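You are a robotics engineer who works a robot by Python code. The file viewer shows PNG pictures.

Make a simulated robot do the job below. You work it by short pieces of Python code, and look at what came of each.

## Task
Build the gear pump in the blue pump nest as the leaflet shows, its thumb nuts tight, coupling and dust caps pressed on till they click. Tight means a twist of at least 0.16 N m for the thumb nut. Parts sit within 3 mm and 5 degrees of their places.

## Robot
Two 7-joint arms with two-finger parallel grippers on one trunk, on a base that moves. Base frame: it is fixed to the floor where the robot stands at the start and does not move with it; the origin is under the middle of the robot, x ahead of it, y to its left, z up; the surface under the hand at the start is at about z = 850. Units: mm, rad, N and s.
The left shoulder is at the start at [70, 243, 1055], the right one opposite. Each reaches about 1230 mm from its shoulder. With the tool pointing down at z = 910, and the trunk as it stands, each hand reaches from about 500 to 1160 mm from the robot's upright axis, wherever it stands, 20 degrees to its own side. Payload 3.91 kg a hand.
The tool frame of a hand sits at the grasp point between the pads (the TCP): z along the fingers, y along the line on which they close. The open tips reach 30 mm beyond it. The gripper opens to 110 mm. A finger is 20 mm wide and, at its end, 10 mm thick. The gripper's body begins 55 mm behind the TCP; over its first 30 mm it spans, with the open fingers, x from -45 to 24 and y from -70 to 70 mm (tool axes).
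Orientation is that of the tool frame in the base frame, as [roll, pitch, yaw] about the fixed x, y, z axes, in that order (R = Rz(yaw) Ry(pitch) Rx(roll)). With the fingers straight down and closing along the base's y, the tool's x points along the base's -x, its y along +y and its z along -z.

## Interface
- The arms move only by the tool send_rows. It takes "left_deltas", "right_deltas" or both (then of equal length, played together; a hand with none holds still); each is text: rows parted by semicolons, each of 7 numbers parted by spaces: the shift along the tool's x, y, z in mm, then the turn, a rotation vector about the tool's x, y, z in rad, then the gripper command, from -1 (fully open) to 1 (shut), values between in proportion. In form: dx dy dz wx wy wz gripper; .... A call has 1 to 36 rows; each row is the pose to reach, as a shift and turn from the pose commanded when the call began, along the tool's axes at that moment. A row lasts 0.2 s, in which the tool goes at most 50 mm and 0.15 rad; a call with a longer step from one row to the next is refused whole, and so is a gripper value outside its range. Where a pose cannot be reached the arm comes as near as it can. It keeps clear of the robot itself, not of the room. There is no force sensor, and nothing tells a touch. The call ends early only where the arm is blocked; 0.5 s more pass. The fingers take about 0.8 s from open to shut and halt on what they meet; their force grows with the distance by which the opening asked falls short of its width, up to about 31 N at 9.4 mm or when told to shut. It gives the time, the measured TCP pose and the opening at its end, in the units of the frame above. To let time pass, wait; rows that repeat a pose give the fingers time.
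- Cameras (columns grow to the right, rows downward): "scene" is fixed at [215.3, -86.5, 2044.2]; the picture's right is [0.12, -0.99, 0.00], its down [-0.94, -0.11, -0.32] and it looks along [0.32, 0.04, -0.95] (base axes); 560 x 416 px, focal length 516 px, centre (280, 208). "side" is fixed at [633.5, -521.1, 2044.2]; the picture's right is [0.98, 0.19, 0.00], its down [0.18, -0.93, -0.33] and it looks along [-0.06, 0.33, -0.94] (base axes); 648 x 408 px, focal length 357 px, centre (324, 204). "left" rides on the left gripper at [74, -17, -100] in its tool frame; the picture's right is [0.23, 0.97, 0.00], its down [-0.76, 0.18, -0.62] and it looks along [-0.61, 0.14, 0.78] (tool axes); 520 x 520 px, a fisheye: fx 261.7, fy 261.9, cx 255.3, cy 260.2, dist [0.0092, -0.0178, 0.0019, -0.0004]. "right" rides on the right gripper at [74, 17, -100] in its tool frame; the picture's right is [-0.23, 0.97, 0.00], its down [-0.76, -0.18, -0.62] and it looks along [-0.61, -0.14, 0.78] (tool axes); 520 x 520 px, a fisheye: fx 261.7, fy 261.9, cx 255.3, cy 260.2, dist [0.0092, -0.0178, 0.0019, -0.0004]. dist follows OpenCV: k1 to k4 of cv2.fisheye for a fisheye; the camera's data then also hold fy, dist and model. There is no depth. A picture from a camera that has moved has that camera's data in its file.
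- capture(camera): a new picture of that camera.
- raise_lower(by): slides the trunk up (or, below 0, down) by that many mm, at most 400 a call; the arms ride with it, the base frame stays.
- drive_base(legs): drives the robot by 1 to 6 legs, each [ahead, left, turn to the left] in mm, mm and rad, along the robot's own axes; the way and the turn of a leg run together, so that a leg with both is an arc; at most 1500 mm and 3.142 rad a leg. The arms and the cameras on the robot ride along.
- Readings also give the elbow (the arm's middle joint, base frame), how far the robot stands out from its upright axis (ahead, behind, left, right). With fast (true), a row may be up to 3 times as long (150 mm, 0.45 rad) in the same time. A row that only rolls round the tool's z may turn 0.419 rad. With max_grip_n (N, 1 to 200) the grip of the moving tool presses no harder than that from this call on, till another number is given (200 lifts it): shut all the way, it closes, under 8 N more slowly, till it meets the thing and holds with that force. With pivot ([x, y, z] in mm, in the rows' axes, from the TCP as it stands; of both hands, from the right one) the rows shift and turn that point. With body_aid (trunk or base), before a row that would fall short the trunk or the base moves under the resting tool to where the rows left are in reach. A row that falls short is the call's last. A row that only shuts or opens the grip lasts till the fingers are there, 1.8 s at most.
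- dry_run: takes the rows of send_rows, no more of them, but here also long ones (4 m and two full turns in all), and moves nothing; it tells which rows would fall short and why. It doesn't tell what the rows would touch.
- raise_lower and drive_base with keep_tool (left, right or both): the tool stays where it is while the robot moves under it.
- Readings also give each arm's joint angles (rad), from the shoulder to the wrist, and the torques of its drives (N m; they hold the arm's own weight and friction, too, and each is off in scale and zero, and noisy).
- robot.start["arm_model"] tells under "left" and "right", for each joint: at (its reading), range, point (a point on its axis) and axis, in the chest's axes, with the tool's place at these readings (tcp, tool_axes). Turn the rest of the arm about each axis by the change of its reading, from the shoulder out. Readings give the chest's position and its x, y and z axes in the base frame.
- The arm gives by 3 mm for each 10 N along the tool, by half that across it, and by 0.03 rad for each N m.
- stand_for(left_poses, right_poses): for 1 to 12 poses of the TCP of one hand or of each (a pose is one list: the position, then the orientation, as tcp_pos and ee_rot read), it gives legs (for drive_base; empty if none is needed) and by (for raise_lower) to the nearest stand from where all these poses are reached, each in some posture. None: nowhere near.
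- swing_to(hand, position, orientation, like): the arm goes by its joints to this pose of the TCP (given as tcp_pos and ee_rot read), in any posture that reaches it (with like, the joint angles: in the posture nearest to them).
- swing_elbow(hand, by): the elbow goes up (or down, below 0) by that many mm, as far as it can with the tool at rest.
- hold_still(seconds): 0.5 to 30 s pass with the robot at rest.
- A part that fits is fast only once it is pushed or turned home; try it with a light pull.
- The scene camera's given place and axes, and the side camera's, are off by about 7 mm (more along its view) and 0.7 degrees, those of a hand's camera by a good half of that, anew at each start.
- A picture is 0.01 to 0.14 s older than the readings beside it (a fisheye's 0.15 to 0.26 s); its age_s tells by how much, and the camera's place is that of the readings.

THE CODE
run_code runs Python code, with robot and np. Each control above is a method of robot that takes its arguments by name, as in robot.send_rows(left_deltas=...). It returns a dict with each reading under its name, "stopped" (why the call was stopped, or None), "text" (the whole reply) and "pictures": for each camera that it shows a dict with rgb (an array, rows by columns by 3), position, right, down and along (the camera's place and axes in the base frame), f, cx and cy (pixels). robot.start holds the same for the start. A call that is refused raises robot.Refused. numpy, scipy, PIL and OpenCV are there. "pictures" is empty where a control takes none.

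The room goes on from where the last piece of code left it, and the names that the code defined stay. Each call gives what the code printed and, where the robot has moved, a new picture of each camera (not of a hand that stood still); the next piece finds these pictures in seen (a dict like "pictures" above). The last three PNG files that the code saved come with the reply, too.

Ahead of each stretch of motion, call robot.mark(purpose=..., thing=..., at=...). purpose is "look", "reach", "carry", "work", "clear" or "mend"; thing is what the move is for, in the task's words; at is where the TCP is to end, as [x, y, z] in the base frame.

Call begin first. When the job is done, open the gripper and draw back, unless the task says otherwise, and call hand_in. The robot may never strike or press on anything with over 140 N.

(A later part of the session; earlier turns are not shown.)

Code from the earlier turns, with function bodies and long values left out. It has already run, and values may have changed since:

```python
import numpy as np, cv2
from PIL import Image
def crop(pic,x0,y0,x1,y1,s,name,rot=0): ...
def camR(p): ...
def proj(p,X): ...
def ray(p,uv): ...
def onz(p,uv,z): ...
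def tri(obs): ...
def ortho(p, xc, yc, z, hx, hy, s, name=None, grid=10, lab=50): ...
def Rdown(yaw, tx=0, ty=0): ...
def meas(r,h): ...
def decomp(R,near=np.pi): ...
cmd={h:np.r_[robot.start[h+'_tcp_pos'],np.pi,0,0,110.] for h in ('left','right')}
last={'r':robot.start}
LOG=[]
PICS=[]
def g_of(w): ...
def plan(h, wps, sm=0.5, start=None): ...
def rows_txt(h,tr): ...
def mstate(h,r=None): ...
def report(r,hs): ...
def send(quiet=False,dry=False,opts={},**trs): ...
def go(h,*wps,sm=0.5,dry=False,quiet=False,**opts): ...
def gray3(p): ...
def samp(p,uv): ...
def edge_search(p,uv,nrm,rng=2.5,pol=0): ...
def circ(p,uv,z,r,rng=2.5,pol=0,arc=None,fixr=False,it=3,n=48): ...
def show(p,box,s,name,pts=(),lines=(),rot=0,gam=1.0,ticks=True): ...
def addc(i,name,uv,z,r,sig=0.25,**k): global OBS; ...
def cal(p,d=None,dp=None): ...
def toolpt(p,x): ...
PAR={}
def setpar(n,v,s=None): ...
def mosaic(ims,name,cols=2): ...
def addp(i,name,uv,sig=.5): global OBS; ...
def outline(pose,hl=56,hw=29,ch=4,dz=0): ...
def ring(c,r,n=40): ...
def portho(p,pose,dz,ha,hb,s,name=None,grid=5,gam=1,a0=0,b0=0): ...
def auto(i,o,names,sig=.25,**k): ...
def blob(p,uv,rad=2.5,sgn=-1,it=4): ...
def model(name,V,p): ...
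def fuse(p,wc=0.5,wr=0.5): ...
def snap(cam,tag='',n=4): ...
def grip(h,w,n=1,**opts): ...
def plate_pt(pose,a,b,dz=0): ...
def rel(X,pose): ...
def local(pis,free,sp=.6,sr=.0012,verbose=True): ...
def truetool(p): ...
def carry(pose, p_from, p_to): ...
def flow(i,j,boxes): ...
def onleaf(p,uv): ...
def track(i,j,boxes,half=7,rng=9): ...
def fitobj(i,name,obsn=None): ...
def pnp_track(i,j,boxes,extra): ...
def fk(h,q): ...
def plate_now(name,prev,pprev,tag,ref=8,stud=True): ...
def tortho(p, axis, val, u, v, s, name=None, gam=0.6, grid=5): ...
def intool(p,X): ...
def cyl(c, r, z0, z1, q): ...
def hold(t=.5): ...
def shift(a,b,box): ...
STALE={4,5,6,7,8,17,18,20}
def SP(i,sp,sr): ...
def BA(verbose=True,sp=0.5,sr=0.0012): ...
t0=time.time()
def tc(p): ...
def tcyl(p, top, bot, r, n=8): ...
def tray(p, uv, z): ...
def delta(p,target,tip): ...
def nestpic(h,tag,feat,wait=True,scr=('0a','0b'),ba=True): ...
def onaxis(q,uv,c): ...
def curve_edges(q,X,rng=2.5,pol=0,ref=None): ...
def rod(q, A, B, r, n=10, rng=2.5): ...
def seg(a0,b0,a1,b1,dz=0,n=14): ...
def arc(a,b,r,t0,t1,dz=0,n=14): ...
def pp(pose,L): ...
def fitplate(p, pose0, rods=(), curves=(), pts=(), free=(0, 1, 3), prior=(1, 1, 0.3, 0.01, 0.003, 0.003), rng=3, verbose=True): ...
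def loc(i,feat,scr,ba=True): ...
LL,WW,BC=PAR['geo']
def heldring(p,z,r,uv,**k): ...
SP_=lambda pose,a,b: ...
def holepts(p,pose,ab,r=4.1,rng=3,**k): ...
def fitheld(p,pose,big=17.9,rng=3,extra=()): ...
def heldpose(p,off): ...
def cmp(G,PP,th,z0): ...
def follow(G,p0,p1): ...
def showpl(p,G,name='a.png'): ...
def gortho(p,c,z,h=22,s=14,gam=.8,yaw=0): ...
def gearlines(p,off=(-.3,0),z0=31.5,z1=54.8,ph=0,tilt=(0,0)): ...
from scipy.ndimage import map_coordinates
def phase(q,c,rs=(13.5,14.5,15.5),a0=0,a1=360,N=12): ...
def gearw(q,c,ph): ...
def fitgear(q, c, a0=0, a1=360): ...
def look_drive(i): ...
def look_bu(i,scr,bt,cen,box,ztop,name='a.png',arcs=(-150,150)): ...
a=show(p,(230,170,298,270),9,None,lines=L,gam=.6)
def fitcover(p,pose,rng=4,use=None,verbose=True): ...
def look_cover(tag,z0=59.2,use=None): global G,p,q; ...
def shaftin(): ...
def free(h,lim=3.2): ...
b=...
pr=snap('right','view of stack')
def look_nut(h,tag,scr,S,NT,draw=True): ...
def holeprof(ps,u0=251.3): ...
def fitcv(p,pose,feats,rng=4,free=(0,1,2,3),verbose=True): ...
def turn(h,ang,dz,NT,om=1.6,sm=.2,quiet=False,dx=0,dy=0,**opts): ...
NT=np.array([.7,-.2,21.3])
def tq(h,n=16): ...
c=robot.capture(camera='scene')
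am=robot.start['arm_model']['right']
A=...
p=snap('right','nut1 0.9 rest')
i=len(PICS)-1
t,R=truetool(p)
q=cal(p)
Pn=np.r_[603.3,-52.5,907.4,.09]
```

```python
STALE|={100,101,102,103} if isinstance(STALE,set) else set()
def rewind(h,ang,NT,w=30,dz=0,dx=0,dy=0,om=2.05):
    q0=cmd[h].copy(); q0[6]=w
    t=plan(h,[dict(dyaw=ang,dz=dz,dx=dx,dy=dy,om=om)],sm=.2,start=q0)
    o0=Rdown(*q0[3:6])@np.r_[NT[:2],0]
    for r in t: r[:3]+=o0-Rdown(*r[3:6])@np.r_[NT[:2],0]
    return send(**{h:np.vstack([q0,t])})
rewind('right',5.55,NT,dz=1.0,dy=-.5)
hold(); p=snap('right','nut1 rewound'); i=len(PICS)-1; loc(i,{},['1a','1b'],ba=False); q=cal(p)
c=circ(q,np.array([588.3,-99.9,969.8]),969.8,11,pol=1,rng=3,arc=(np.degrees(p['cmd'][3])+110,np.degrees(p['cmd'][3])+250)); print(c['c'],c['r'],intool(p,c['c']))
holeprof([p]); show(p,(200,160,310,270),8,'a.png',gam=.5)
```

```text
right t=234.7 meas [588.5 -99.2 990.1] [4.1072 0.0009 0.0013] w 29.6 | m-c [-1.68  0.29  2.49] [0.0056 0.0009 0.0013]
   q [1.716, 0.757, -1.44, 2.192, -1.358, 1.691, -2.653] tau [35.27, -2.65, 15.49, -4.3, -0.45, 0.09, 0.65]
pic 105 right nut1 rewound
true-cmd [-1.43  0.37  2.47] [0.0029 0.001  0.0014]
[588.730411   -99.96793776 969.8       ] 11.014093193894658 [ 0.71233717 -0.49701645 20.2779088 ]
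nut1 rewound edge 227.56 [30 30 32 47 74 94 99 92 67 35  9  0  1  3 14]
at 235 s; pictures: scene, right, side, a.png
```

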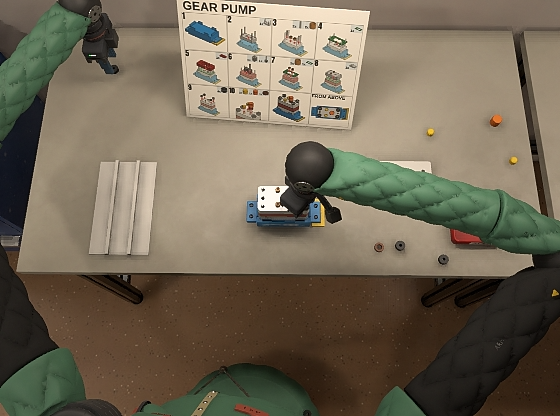

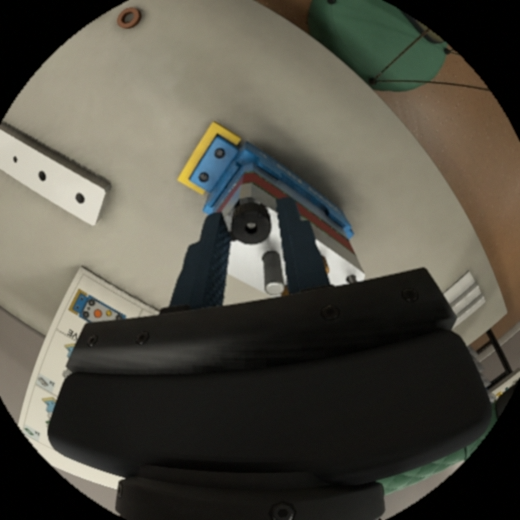

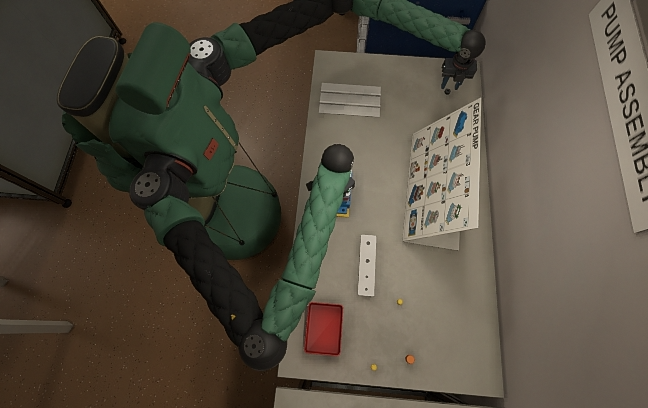

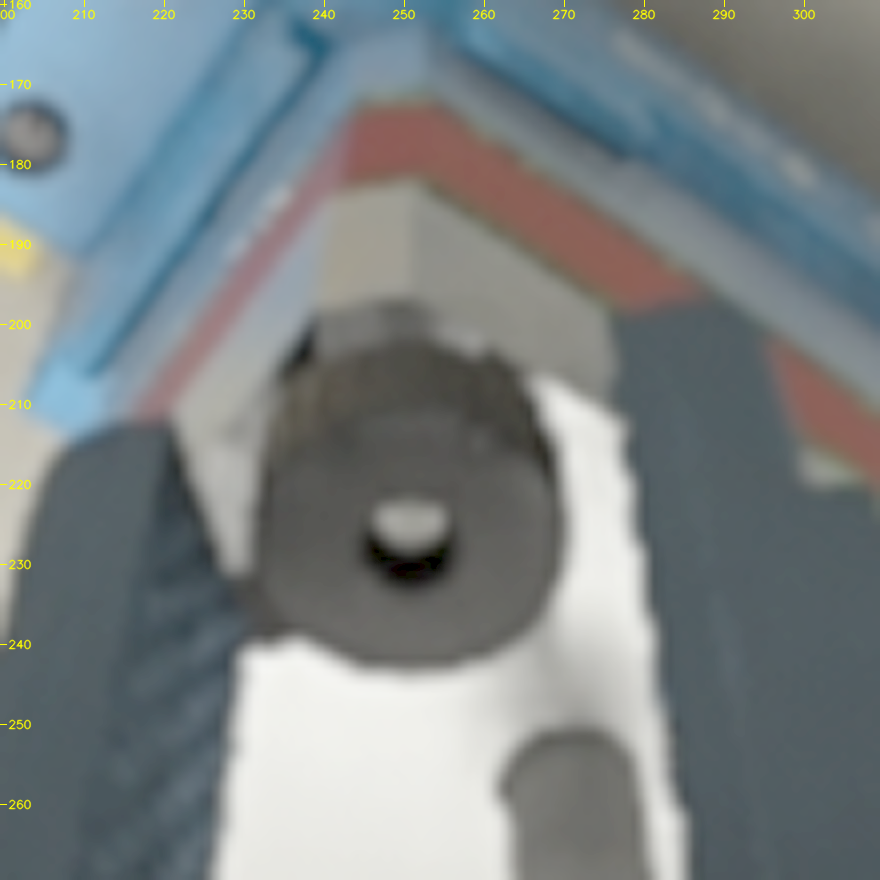

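```python
NT=np.array([.7,-.2,20.3])
r=cmd['right'].copy(); r[0]+=.25; r[1]-=.15; r[6]=0; send(right=np.array([r]))
for k in range(3):
    turn('right',-1.85,-.7,NT,quiet=True,dx=.1,dy=.3 if k else 0); hold(); report(last['r'],['right']); p=snap('right','nut1 b%d'%k); holeprof([p])
    if abs(last['r']['right_joint torques'][6]-.48)>.16: break
Image.fromarray(np.hstack([show(x,(230,200,275,250),9,None,gam=.5) for x in PICS[-3:]])).save('a.png')
```

```text
right t=235.7 meas [588.7 -99.4 990.1] [4.1042 0.0009 0.0013] w 20.3 | m-c [-1.73  0.24  2.49] [0.0026 0.0009 0.0013]
   q [1.716, 0.757, -1.44, 2.19, -1.358, 1.693, -2.651] tau [34.83, -1.98, 15.11, -5.32, -0.42, -0.1, 0.44]
right t=238.0 meas [ 587.8 -100.8  989.6] [2.253  0.0005 0.0009] w 20.3 | m-c [-3.09 -0.06  2.69] [0.0014 0.0005 0.0009]
   q [1.824, 0.766, -1.564, 2.192, -1.325, 1.611, -0.822] tau [34.31, -2.59, 15.2, -5.68, -0.65, 0.08, 0.45]
pic 106 right nut1 b0
nut1 b0 edge 227.95 [ 47  47  48  73 117 151 160 151 123  79  34   6   5  13  32]
right t=240.3 meas [ 585.9 -100.4  989.1] [ 0.395  -0.0043  0.0036] w 20.3 | m-c [-3.93  0.08  2.89] [-0.0066 -0.0043  0.0036]
   q [1.951, 0.757, -1.707, 2.194, -1.281, 1.518, 1.012] tau [33.69, -6.16, 15.26, -6.27, -0.57, -0.51, 0.51]
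pic 107 right nut1 b1
nut1 b1 edge 228.07 [36 36 36 36 37 40 41 40 35 24 10  5  5  6 12]
right t=242.5 meas [588.5 -99.  988.9] [-1.45    0.0027  0.0029] w 20.3 | m-c [-1.71  0.06  3.39] [-0.0016  0.0027  0.0029]
   q [2.087, 0.737, -1.862, 2.192, -1.229, 1.407, 2.822] tau [32.32, -6.88, 13.62, -6.53, -0.51, -0.13, 0.52]
pic 108 right nut1 b2
nut1 b2 edge 228.54 [ 41  40  44  73 121 157 167 166 154 114  58  11   2   6  22]
at 242 s; pictures: scene, right, side, a.png
```

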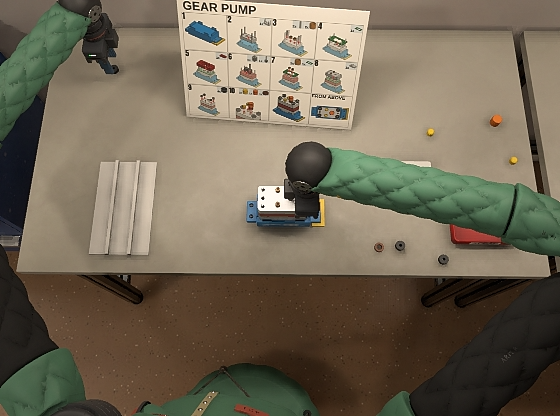

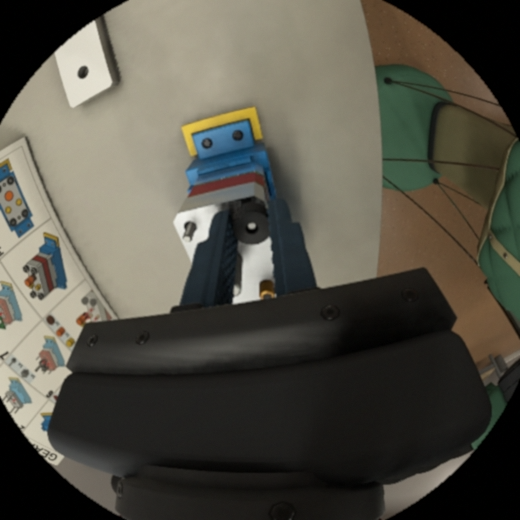

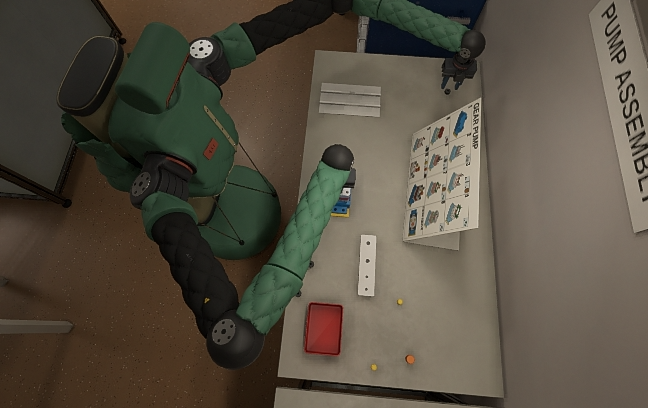

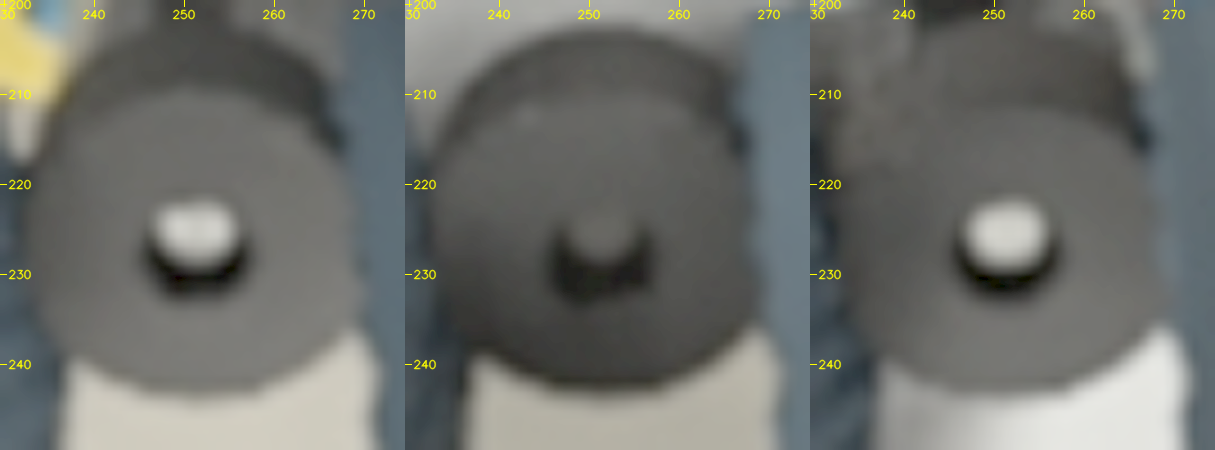

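```python
rewind('right',5.6,NT,dz=1.0,dy=-.6,dx=-.3)
r=cmd['right'].copy(); r[6]=0; send(right=np.array([r]))
for k in range(3):
    turn('right',-1.87,-.55,NT,quiet=True,dx=.1,dy=.3 if k else 0); hold(); report(last['r'],['right']); p=snap('right','nut1 c%d'%k); holeprof([p])
    if abs(last['r']['right_joint torques'][6]-.48)>.16: break
Image.fromarray(np.hstack([show(x,(230,200,275,250),9,None,gam=.5) for x in PICS[-3:]])).save('a.png')
```

```text
right t=246.4 meas [ 587.6 -100.2  987.1] [ 4.1532  0.0005 -0.001 ] w 29.8 | m-c [-2.8  -0.57  0.59] [ 0.0016  0.0005 -0.001 ]
   q [1.709, 0.757, -1.438, 2.194, -1.365, 1.693, -2.7] tau [35.68, -1.54, 15.17, -4.84, -0.37, 0.08, 0.45]
right t=246.9 meas [588.3 -98.8 987.8] [ 4.1532 -0.0012  0.    ] w 20.1 | m-c [-2.1   0.83  1.29] [ 0.0016 -0.0012  0.    ]
   q [1.71, 0.756, -1.438, 2.192, -1.363, 1.695, -2.698] tau [34.19, -0.78, 15.02, -5.6, -0.53, 0.16, 0.45]
right t=249.3 meas [ 587.8 -100.9  988. ] [ 2.274  -0.0026 -0.0001] w 20.1 | m-c [-3.1  -0.17  2.04] [-0.0076 -0.0026 -0.0001]
   q [1.82, 0.766, -1.562, 2.194, -1.33, 1.613, -0.841] tau [35.47, -4.01, 15.42, -5.34, -0.22, -0.78, 0.54]
pic 109 right nut1 c0
nut1 c0 edge 228.79 [ 44  44  50  89 149 194 205 206 197 157  90  29   4   9  27]
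right t=251.5 meas [587.6 -99.9 987.6] [ 0.409  -0.0009  0.0061] w 19.8 | m-c [-2.23  0.59  2.19] [-0.0026 -0.0009  0.0061]
   q [1.946, 0.761, -1.7, 2.194, -1.279, 1.52, 1.002] tau [33.98, -5.24, 14.91, -5.72, -0.45, -0.7, 0.57]
pic 110 right nut1 c1
nut1 c1 edge 228.88 [35 35 34 34 35 38 39 40 38 32 21  9  4  5 11]
right t=253.8 meas [587.4 -97.3 987. ] [-1.463   0.0005  0.0047] w 19.9 | m-c [-2.82  1.75  2.14] [-0.0046  0.0005  0.0047]
   q [2.084, 0.733, -1.864, 2.192, -1.232, 1.407, 2.838] tau [32.14, -7.56, 13.7, -5.42, -0.37, -0.92, 0.51]
pic 111 right nut1 c2
nut1 c2 edge 229.29 [ 39  37  39  63 111 149 159 159 155 136  96  47  11   8  23]
at 254 s; pictures: scene, side, a.png
```

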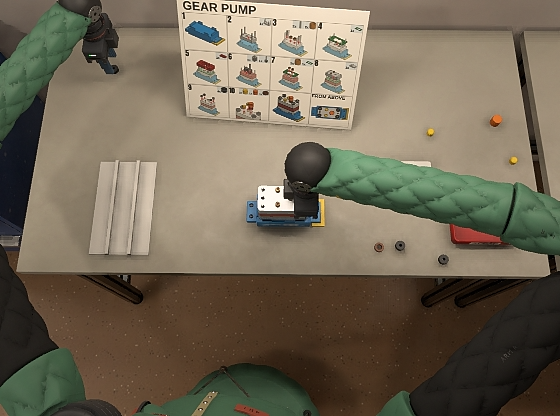

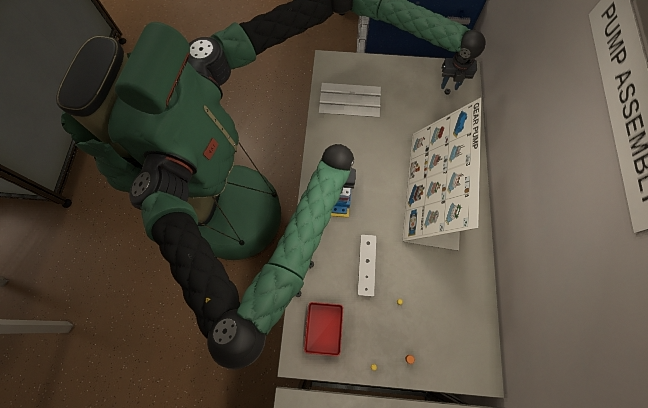

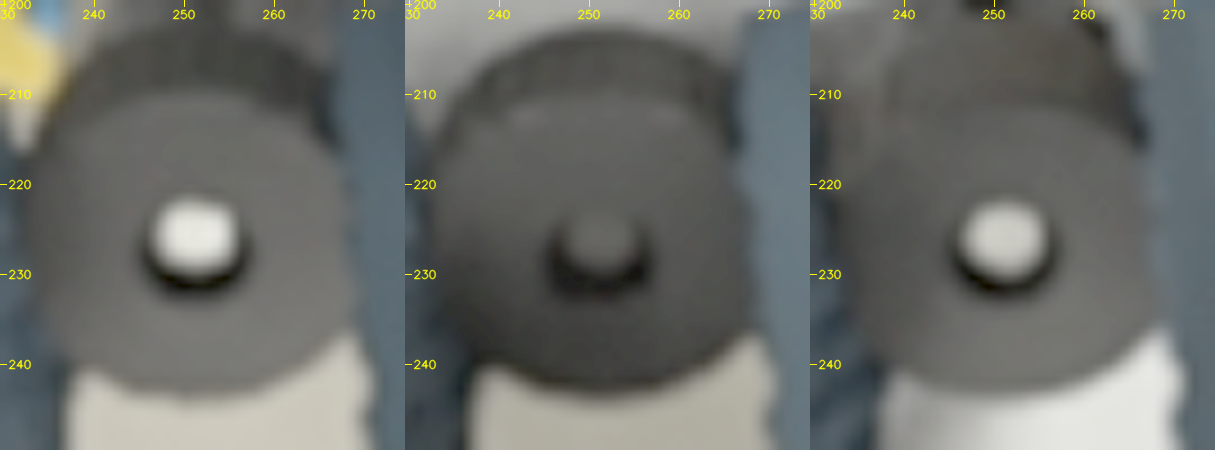

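```python
rewind('right',5.6,NT,dz=1.2,dy=-.6,dx=-.3)
r=cmd['right'].copy(); r[6]=0; send(right=np.array([r]),quiet=True)
for k in range(4):
    turn('right',-1.4,-.3,NT,quiet=True,dx=.07,dy=.2 if k else 0); hold(); report(last['r'],['right']); p=snap('right','nut1 d%d'%k); holeprof([p])
    if abs(last['r']['right_joint torques'][6]-.48)>.16: break
Image.fromarray(np.hstack([show(x,(230,200,275,250),9,None,gam=.5) for x in PICS[-3:]])).save('a.png')
```

```text
right t=257.9 meas [587.2 -97.6 987.4] [ 4.1452 -0.0008  0.0024] w 29.7 | m-c [-3.21  2.03  1.34] [ 0.0036 -0.0008  0.0024]
   q [1.716, 0.757, -1.44, 2.192, -1.358, 1.693, -2.691] tau [35.41, -2.18, 14.88, -3.69, -0.52, 0.07, 0.54]
right t=261.0 meas [ 589.2 -100.7  987.2] [ 2.737  -0.0008  0.0047] w 19.6 | m-c [-1.79 -0.29  1.44] [-0.0046 -0.0008  0.0047]
   q [1.787, 0.764, -1.525, 2.192, -1.335, 1.635, -1.297] tau [35.59, -4.98, 16.14, -5.76, -0.2, -0.68, 0.63]
pic 112 right nut1 d0
nut1 d0 edge 230.07 [ 32  32  31  49  99 155 189 197 197 193 170 108  43  10  17]
right t=263.0 meas [ 588.  -101.5  985.8] [ 1.339  -0.0028 -0.003 ] w 19.6 | m-c [-2.37 -0.65  0.34] [-0.0026 -0.0028 -0.003 ]
   q [1.88, 0.764, -1.627, 2.194, -1.311, 1.569, 0.084] tau [34.5, -4.86, 15.17, -5.95, -0.91, -0.87, 0.59]
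pic 113 right nut1 d1
nut1 d1 edge 230.03 [23 23 23 24 27 36 48 51 51 50 44 28 10  3 11]
right t=265.0 meas [586.8 -99.8 986.4] [-0.064  -0.0066  0.0004] w 19.6 | m-c [-2.9   0.29  1.24] [-0.0056 -0.0066  0.0004]
   q [1.977, 0.752, -1.74, 2.196, -1.276, 1.496, 1.468] tau [35.04, -5.76, 16.17, -6.92, -0.51, -0.41, 0.51]
pic 114 right nut1 d2
nut1 d2 edge 230.44 [43 43 43 41 38 44 56 60 60 59 54 40 21  6  6]
right t=267.6 meas [587.  -98.6 986.4] [-1.46   -0.0024  0.0033] w 19.6 | m-c [-3.2   0.45  1.54] [-0.0016 -0.0024  0.0033]
   q [2.086, 0.735, -1.864, 2.192, -1.23, 1.408, 2.834] tau [34.16, -4.15, 15.38, -7.65, -0.43, 0.21, 0.45]
pic 115 right nut1 d3
nut1 d3 edge 230.66 [ 39  39  39  39  53 104 155 168 167 166 155 122  71  24  10]
at 268 s; pictures: scene, side, a.png
```

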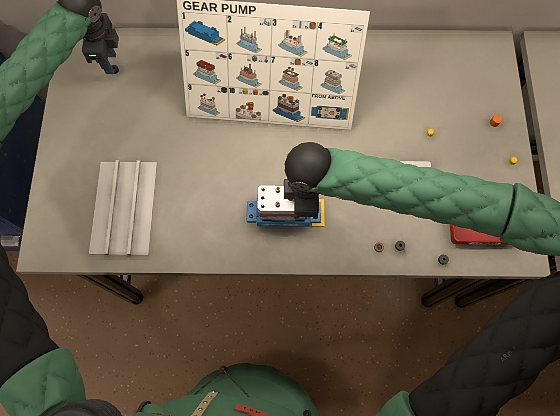

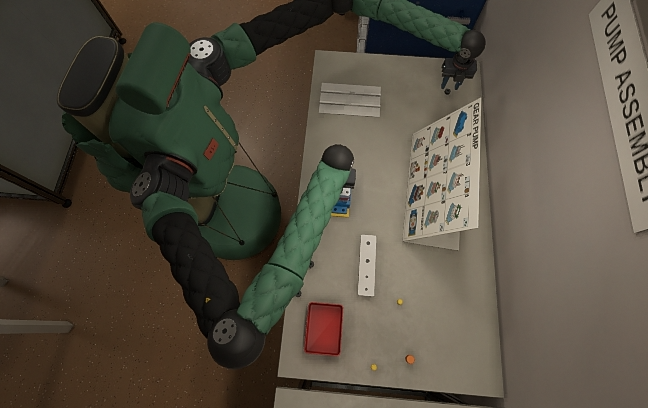

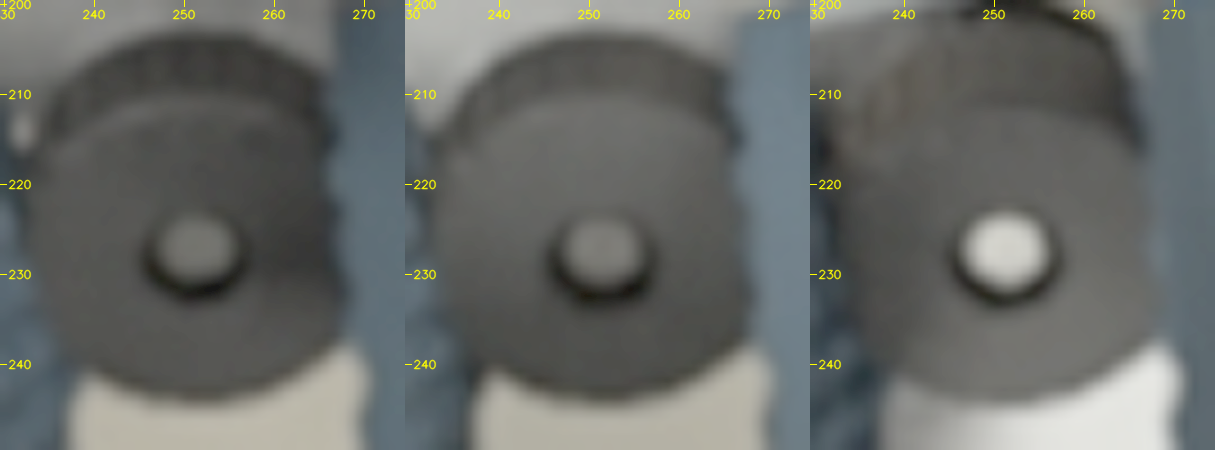

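```python
for i,f in ((106,['pn','pf','dl']),(107,['pn','pf','dl','dr']),(109,['pn','pf','dl']),(110,['pn','pf','dl','dr']),(112,['pn','pf','dl']),(113,['pn','pf','dl','dr'])):
    p=PICS[i]; C_=fitcv(p,np.r_[602.8,-52.8,953.4,.104,0,0],f,free=(0,1,2,3),verbose=False); t,R=truetool(p)
    S_=plate_pt(C_,LL,-WW); X=onaxis(cal(p),np.array([251.3,{106:227.5,107:227.6,109:227.5,110:227.6,112:228.1,113:228.1}[i]]),S_)
    print(i,np.round(C_,3),'tcp over cover',round(t[2]-C_[2],2),'hole in tool',np.round(intool(p,S_),2),X)
show(PICS[113],(100,30,350,270),5,'a.png',gam=.7)
```

```text
106 [603.786 -53.103 955.667   0.137   0.      0.   ] tcp over cover 34.42 hole in tool [-1.44  1.26 34.42] [ 588.98255348 -102.07202727  967.19409586]
107 [602.231 -53.018 953.836   0.109   0.      0.   ] tcp over cover 36.2 hole in tool [ 1.35  0.53 36.19] [ 587.74690381 -100.27508218  971.2801001 ]
109 [602.169 -53.357 955.764   0.124   0.      0.   ] tcp over cover 32.26 hole in tool [-0.72  0.61 32.26] [ 587.50884099 -101.83985775  965.96009646]
110 [603.722 -52.554 953.666   0.108   0.      0.   ] tcp over cover 34.45 hole in tool [ 1.84  0.69 34.44] [589.21475931 -99.84763363 970.16120925]
112 [605.401 -53.212 952.877   0.127   0.      0.   ] tcp over cover 35.28 hole in tool [-2.31  1.11 35.28] [ 590.6413078  -102.81369144  964.50430053]
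113 [603.837 -53.514 953.299   0.107   0.      0.   ] tcp over cover 33.85 hole in tool [ 0.75  0.55 33.85] [ 588.70174965 -100.95734562  968.03794337]
at 268 s; pictures: a.png
```

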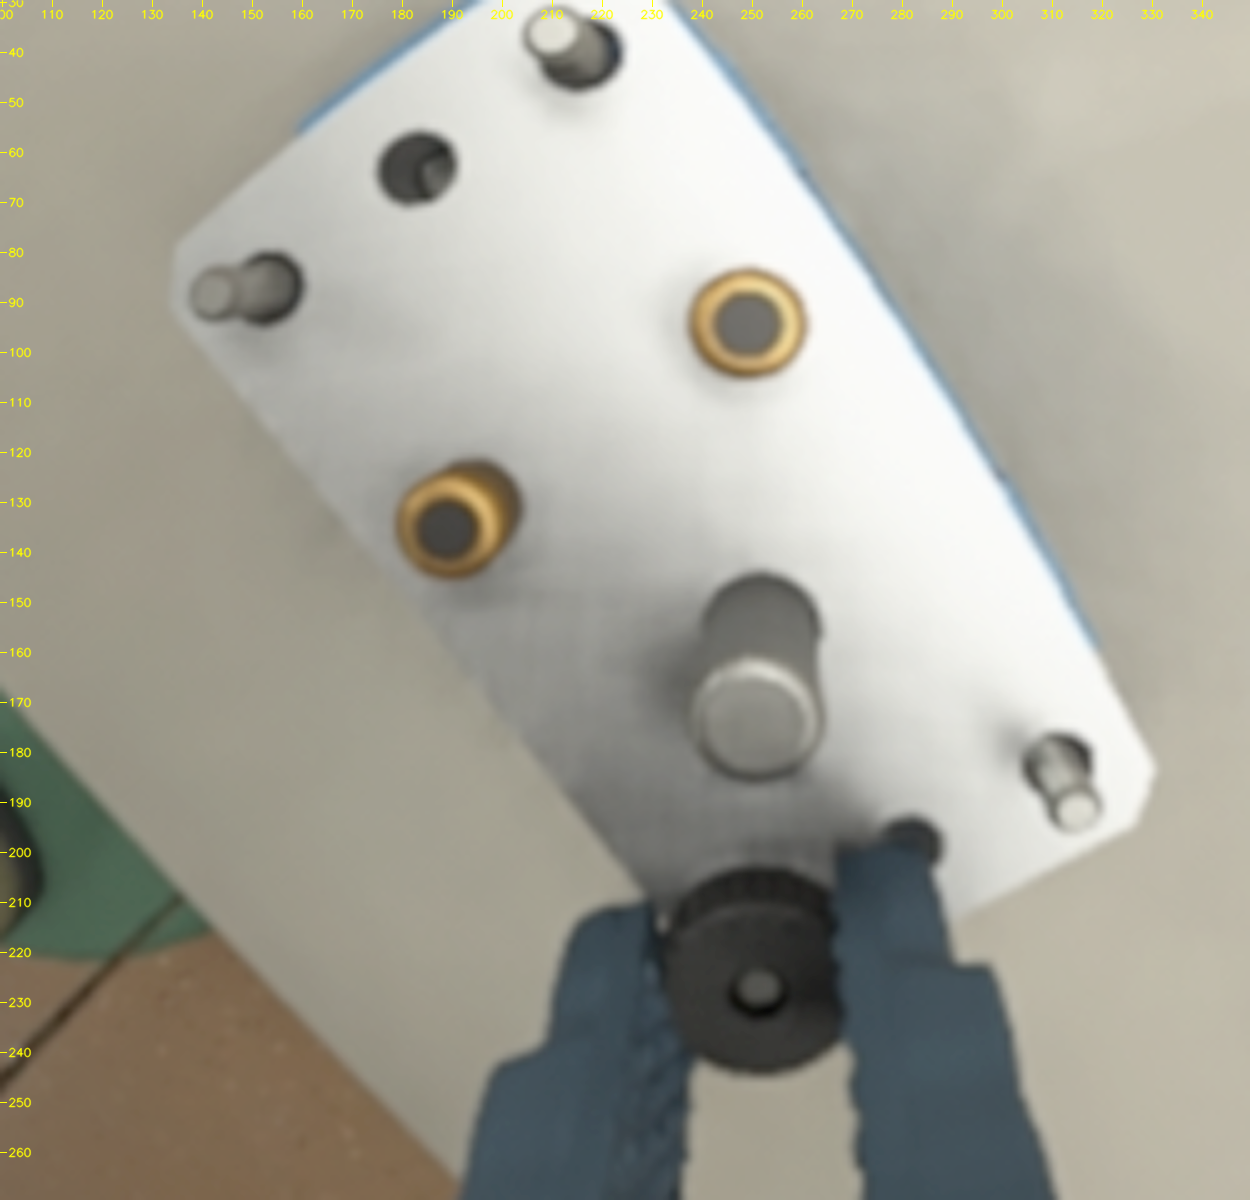

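```python
def edges(p,u0=251.3):
    g=(p['rgb'].astype(float)/255).mean(2)**2.2
    def prof(v): return np.mean([map_coordinates(g,[v,np.full(len(v),u0+du)],order=3) for du in(-1,0,1)],0)
    v=np.arange(236,250,.1); pr=prof(v); th=(pr[:15].mean()+pr[-20:].mean())/2; rim=v[np.argmax(pr>th)]
    v=np.arange(219,234,.1); pr=prof(v); k=np.argmax(pr); m=k+np.argmin(pr[k:]); th=(pr[k]+pr[m])/2; e=v[k+np.argmax(pr[k:]<th)]
    return rim,e,e-rim
for i in (99,104,105,106,108,109,111,112,115): print(PICS[i]['tag'],np.round(edges(PICS[i]),2),round(PICS[i]['cmd'][3],2))
# readings right at the end of each turning call
for c_,l in LOG[-30:]: print(round(l['time'],1),l['right_joint angles'][6],l['right_joint torques'][6],round(c_['right'][3],3),round(mstate('right',l)[3]-c_['right'][3],4) if 0 else '',l['right_grip_width'])
```

```text
nut1 pressed 2 [243.3 225.4 -17.9] 4.19
nut1 0.9 rest [243.5 225.9 -17.6] -1.45
nut1 rewound [244.5 226.9 -17.6] 4.1
nut1 b0 [244.6 227.2 -17.4] 2.25
nut1 b2 [244.7 227.9 -16.8] -1.45
nut1 c0 [244.8 228.2 -16.6] 2.28
nut1 c2 [244.8 228.6 -16.2] -1.46
nut1 d0 [245.3 229.5 -15.8] 2.74
nut1 d3 [245.3 230.  -15.3] -1.46
229.8 2.817 0.22 -1.448  20.8
230.3 2.817 0.41 -1.448  20.8
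230.8 2.817 0.4 -1.448  20.8
234.7 -2.653 0.65 4.102  29.6
235.2 -2.649 0.57 4.102  29.6
235.7 -2.651 0.44 4.102  20.3
237.5 -0.822 0.26 2.252  20.3
238.0 -0.822 0.45 2.252  20.3
239.8 1.012 0.41 0.402  20.3
240.3 1.012 0.51 0.402  20.3
242.0 2.82 0.19 -1.448  20.3
242.5 2.822 0.52 -1.448  20.3
246.4 -2.7 0.45 4.152  29.8
246.9 -2.698 0.45 4.152  20.1
248.8 -0.841 0.58 2.282  20.1
249.3 -0.841 0.54 2.282  20.1
251.0 1.002 0.44 0.412  19.8
251.5 1.002 0.57 0.412  19.8
253.3 2.84 0.55 -1.458  19.9
253.8 2.838 0.51 -1.458  19.9
257.9 -2.691 0.54 4.142  29.7
258.7 -2.691 0.51 4.142  19.6
260.5 -1.299 0.43 2.742  19.6
261.0 -1.297 0.63 2.742  19.6
262.5 0.082 0.39 1.342  19.6
263.0 0.084 0.59 1.342  19.6
264.5 1.466 0.25 -0.058  19.6
265.0 1.468 0.51 -0.058  19.6
267.1 2.834 0.49 -1.458  19.6
267.6 2.834 0.45 -1.458  19.6
at 268 s; pictures: none, as the robot has not moved
```

```python
rewind('right',5.6,NT,dz=2.3,dy=-.6,dx=-.2)
r=cmd['right'].copy(); r[6]=0; send(right=np.array([r]),quiet=True)
for k in range(3):
    r1=turn('right',-1.87,-.3,NT,quiet=True,dx=.07,dy=.3 if k else 0); print('at end',r1['right_joint torques'][6],round(mstate('right')[3]-cmd['right'][3],4)); hold(); report(last['r'],['right']); p=snap('right','nut1 e%d'%k); print(np.round(edges(p),2))
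    if abs(last['r']['right_joint torques'][6]-.5)>.17: break
Image.fromarray(np.hstack([show(x,(230,200,275,250),9,None,gam=.5) for x in PICS[-3:]])).save('a.png')
```

```text
right t=272.2 meas [589.  -98.6 989.8] [ 4.1412 -0.0028  0.0011] w 30.4 | m-c [-1.49  1.03  2.64] [-0.0004 -0.0028  0.0011]
   q [1.705, 0.754, -1.431, 2.19, -1.363, 1.702, -2.684] tau [35.55, -1.87, 14.77, -5.21, -0.52, -0.05, 0.5]
at end 0.18 0.0044
right t=275.6 meas [ 587.6 -101.5  989.5] [ 2.274   0.0004 -0.0005] w 19.5 | m-c [-3.35 -0.77  2.64] [ 0.0024  0.0004 -0.0005]
   q [1.817, 0.764, -1.553, 2.192, -1.328, 1.618, -0.84] tau [33.79, -4.51, 14.98, -5.34, -0.53, -1.0, 0.51]
pic 116 right nut1 e0
[241.3 226.8 -14.5]
at end 0.8 0.0164
right t=277.9 meas [588.  -98.8 989.7] [ 0.414  -0.0032  0.0008] w 20.6 | m-c [-1.85  1.68  3.14] [ 0.0124 -0.0032  0.0008]
   q [1.941, 0.757, -1.695, 2.192, -1.286, 1.527, 0.998] tau [33.59, -3.89, 14.24, -4.58, 0.09, 0.55, 0.76]
pic 117 right nut1 e1
[245.2 230.7 -14.5]
at 278 s; pictures: scene, right, side, a.png
```

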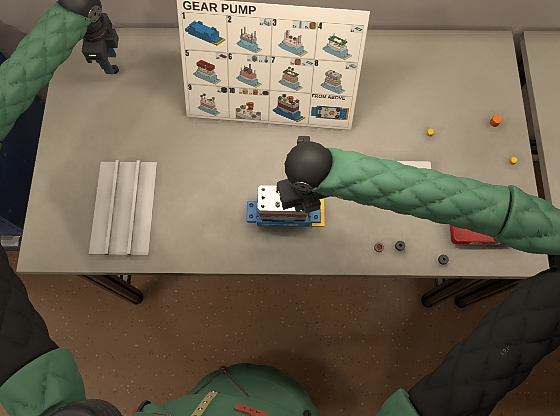

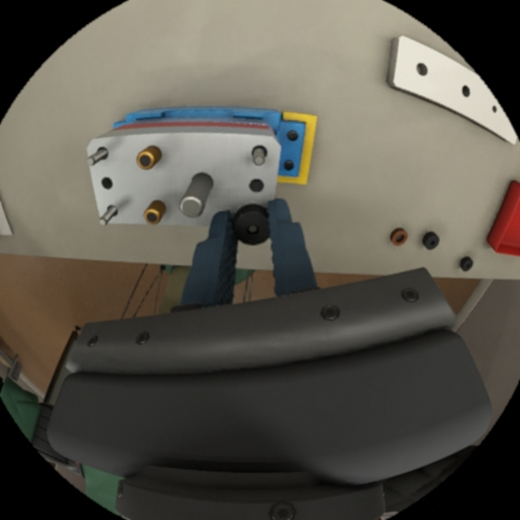

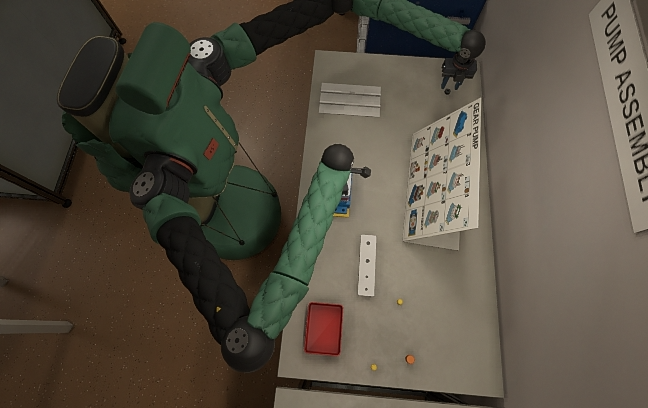

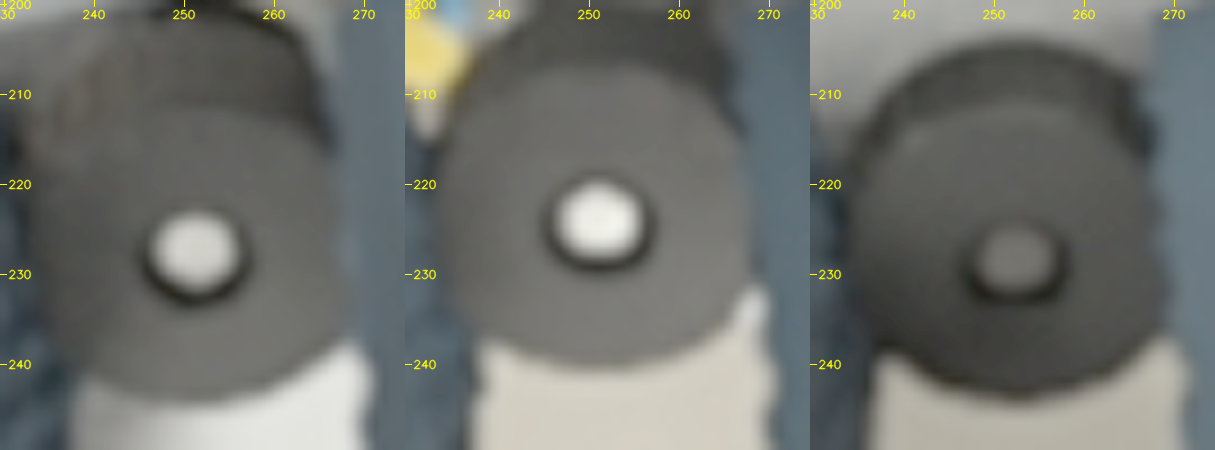

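```python
pl=PICS[96]; tc(pl); q=cal(pl)
c=circ(q,(266.3,203.5),863.3,3.2,pol=1,rng=2); c2=circ(q,c['c'],863.3,11,pol=1,rng=3,arc=(190,350)); print(c['c'],c['r'],c2['c'],c2['r'],c2['rms'])
d=delta(pl,(c['c']+c2['c'])/2,[0,0,21]); print(d); assert np.abs(d[:2]).max()<5
robot.mark(purpose='clear',thing='first thumb nut',at=[588,-100,1020])
r=cmd['right'].copy(); r[6]=30; send(right=np.array([r]),quiet=True)
N2=PAR['nut2']
robot.mark(purpose='reach',thing='thumb nuts',at=[N2[0],N2[1],884.5])
tR=plan('right',[dict(dz=14,v=60),dict(dz=16,dy=-10,v=110),dict(p=[N2[0]+2,N2[1]-.3,960],yaw=np.pi+.25,w=36,om=1.9),dict(z=912,v=90)])
tL=plan('left',[dict(t=1.2),dict(dx=d[0],dy=d[1],dz=-12,v=50),dict(dz=d[2]+12,v=40,w=34)])
send(right=tR,left=tL)
hold(); pr=snap('right','nut2 hover'); pl=snap('left','nutL around')
a=show(pr,(205,160,305,260),7,None,gam=.6); b=show(pl,(215,175,315,275),7,None,gam=.6); Image.fromarray(np.hstack([a,b])).save('b.png')
```

```text
true-cmd [-3.42 -2.03  1.44] [-0.0023  0.0027  0.001 ]
[942.97158793 433.57007049 863.3       ] 3.2987028682622066 [942.98337612 433.80441016 863.3       ] 11.173488559790906 0.06094755433622359
[  2.38139718   0.38793382 -32.14074085]
Traceback (most recent call last):
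  File "code138", line 10, in <module>
    send(right=tR,left=tL)
    ~~~~^^^^^^^^^^^^^^^^^^
  File "code4", line 54, in send
    r=robot.send_rows(**{h+'_deltas':rows_txt(h,t[i:i+36]) for h,t in trs.items()},**opts)
Refused: row 4 steps farther than a row can; nothing moved
at 278 s; pictures: scene, right, side
```

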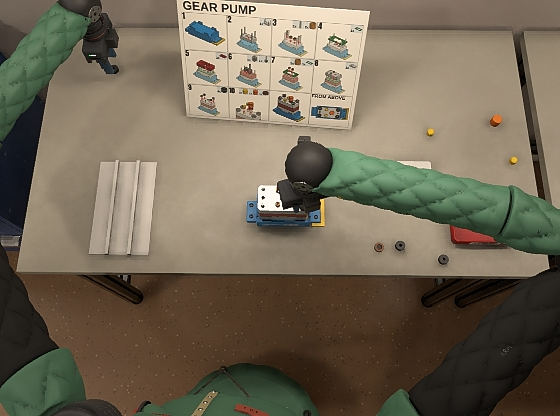

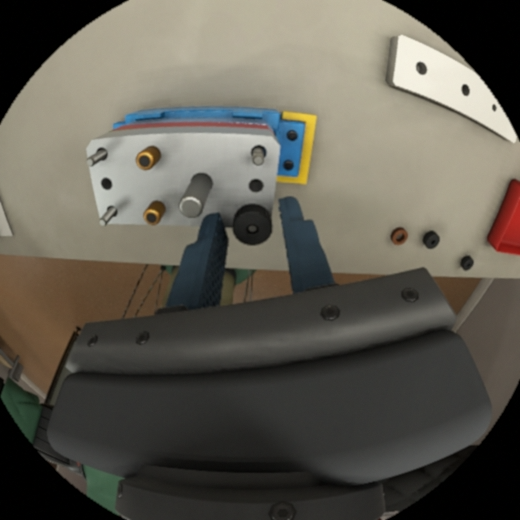

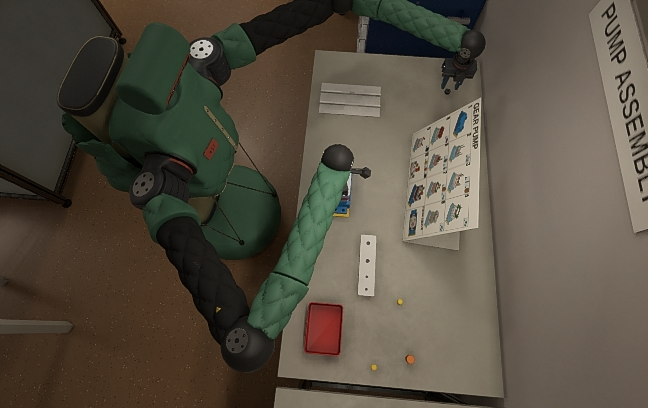

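```python
p=snap('right','nut1 released'); i=len(PICS)-1; loc(i,{},['1a','1b'],ba=False); q=cal(p)
P3=np.r_[602.8,-52.5,907.4,.104]
pts=[]
for (a,b) in ((1,1),(-1,1),(-1,-1)):
    X=SP_(P3,a,b); c=circ(q,X,X[2],2.1,rng=3,pol=-1); print((a,b),np.round(c['c'],2),np.round(c['c']-X,2),round(c['r'],2),round(c['rms'],2))
C_=fitcv(p,np.r_[602.8,-52.8,953.4,.104,0,0],['pn','pf','dl','dr'],free=(0,1,2,3))
show(p,(80,120,300,250),6,'a.png',gam=.8,lines=[l for a in (-1,1) for b in (-1,1) for l in cyl(SP_(P3,a,b),3,953.4,965.6,q)[:2]]+[(proj(q,ring(SP_(P3,a,b),2)),1) for a in (-1,1) for b in (-1,1)])
tR=plan('right',[dict(dz=14,v=60),dict(dz=16,dy=-10,v=110),dict(p=[N2[0]+2,N2[1]-.3,950],yaw=np.pi+.05,w=36,om=.72),dict(z=912,dyaw=.2,v=90)])
send(right=tR,left=tL)
hold(); pr=snap('right','nut2 hover'); pl=snap('left','nutL around')
a=show(pr,(205,160,305,260),7,None,gam=.6); b=show(pl,(215,175,315,275),7,None,gam=.6); Image.fromarray(np.hstack([a,b])).save('b.png')
```

```text
pic 118 right nut1 released
true-cmd [-1.21  0.67  3.23] [ 0.0042 -0.0055  0.0005]
(1, 1) [626.39 -96.59 966.63] [-0.58 -0.4   0.  ] 1.78 0.04
(-1, 1) [617.66  -4.62 966.63] [0.24 0.14 0.  ] 1.79 0.07
(-1, -1) [578.56  -8.02 966.63] [-0.07  0.79  0.  ] 1.92 0.06
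pose [603.489 -53.033 953.989   0.094   0.      0.   ] +- [0.089 0.067 0.178 0.001] [[0.05, 0.03], [-0.05, 0.02], [0.01, -0.06], [-0.0, -0.0]]
right t=285.0 meas [ 552.4 -334.9  914.2] [3.3882 0.0015 0.0045] w 35.4 | m-c [-1.03 -0.95  2.2 ] [-0.0034  0.0015  0.0045]
   q [1.705, 1.272, -1.587, 2.321, -1.47, 1.623, -2.337] tau [23.08, -3.82, 14.79, -3.21, -0.31, 0.17, 0.49]
left t=285.0 meas [944.  434.5 884.5] [1.673  0.0037 0.003 ] w 34.9 | m-c [-2.42 -1.16  1.64] [-0.0008  0.0037  0.003 ]
   q [1.583, 0.817, -1.531, 1.251, 1.559, -1.616, -1.033] tau [33.38, -3.09, 20.02, 1.26, 0.08, -0.07, 0.31]
pic 119 right nut2 hover
pic 120 left nutL around
at 285 s; pictures: scene, right, left, side, a.png, b.png
```

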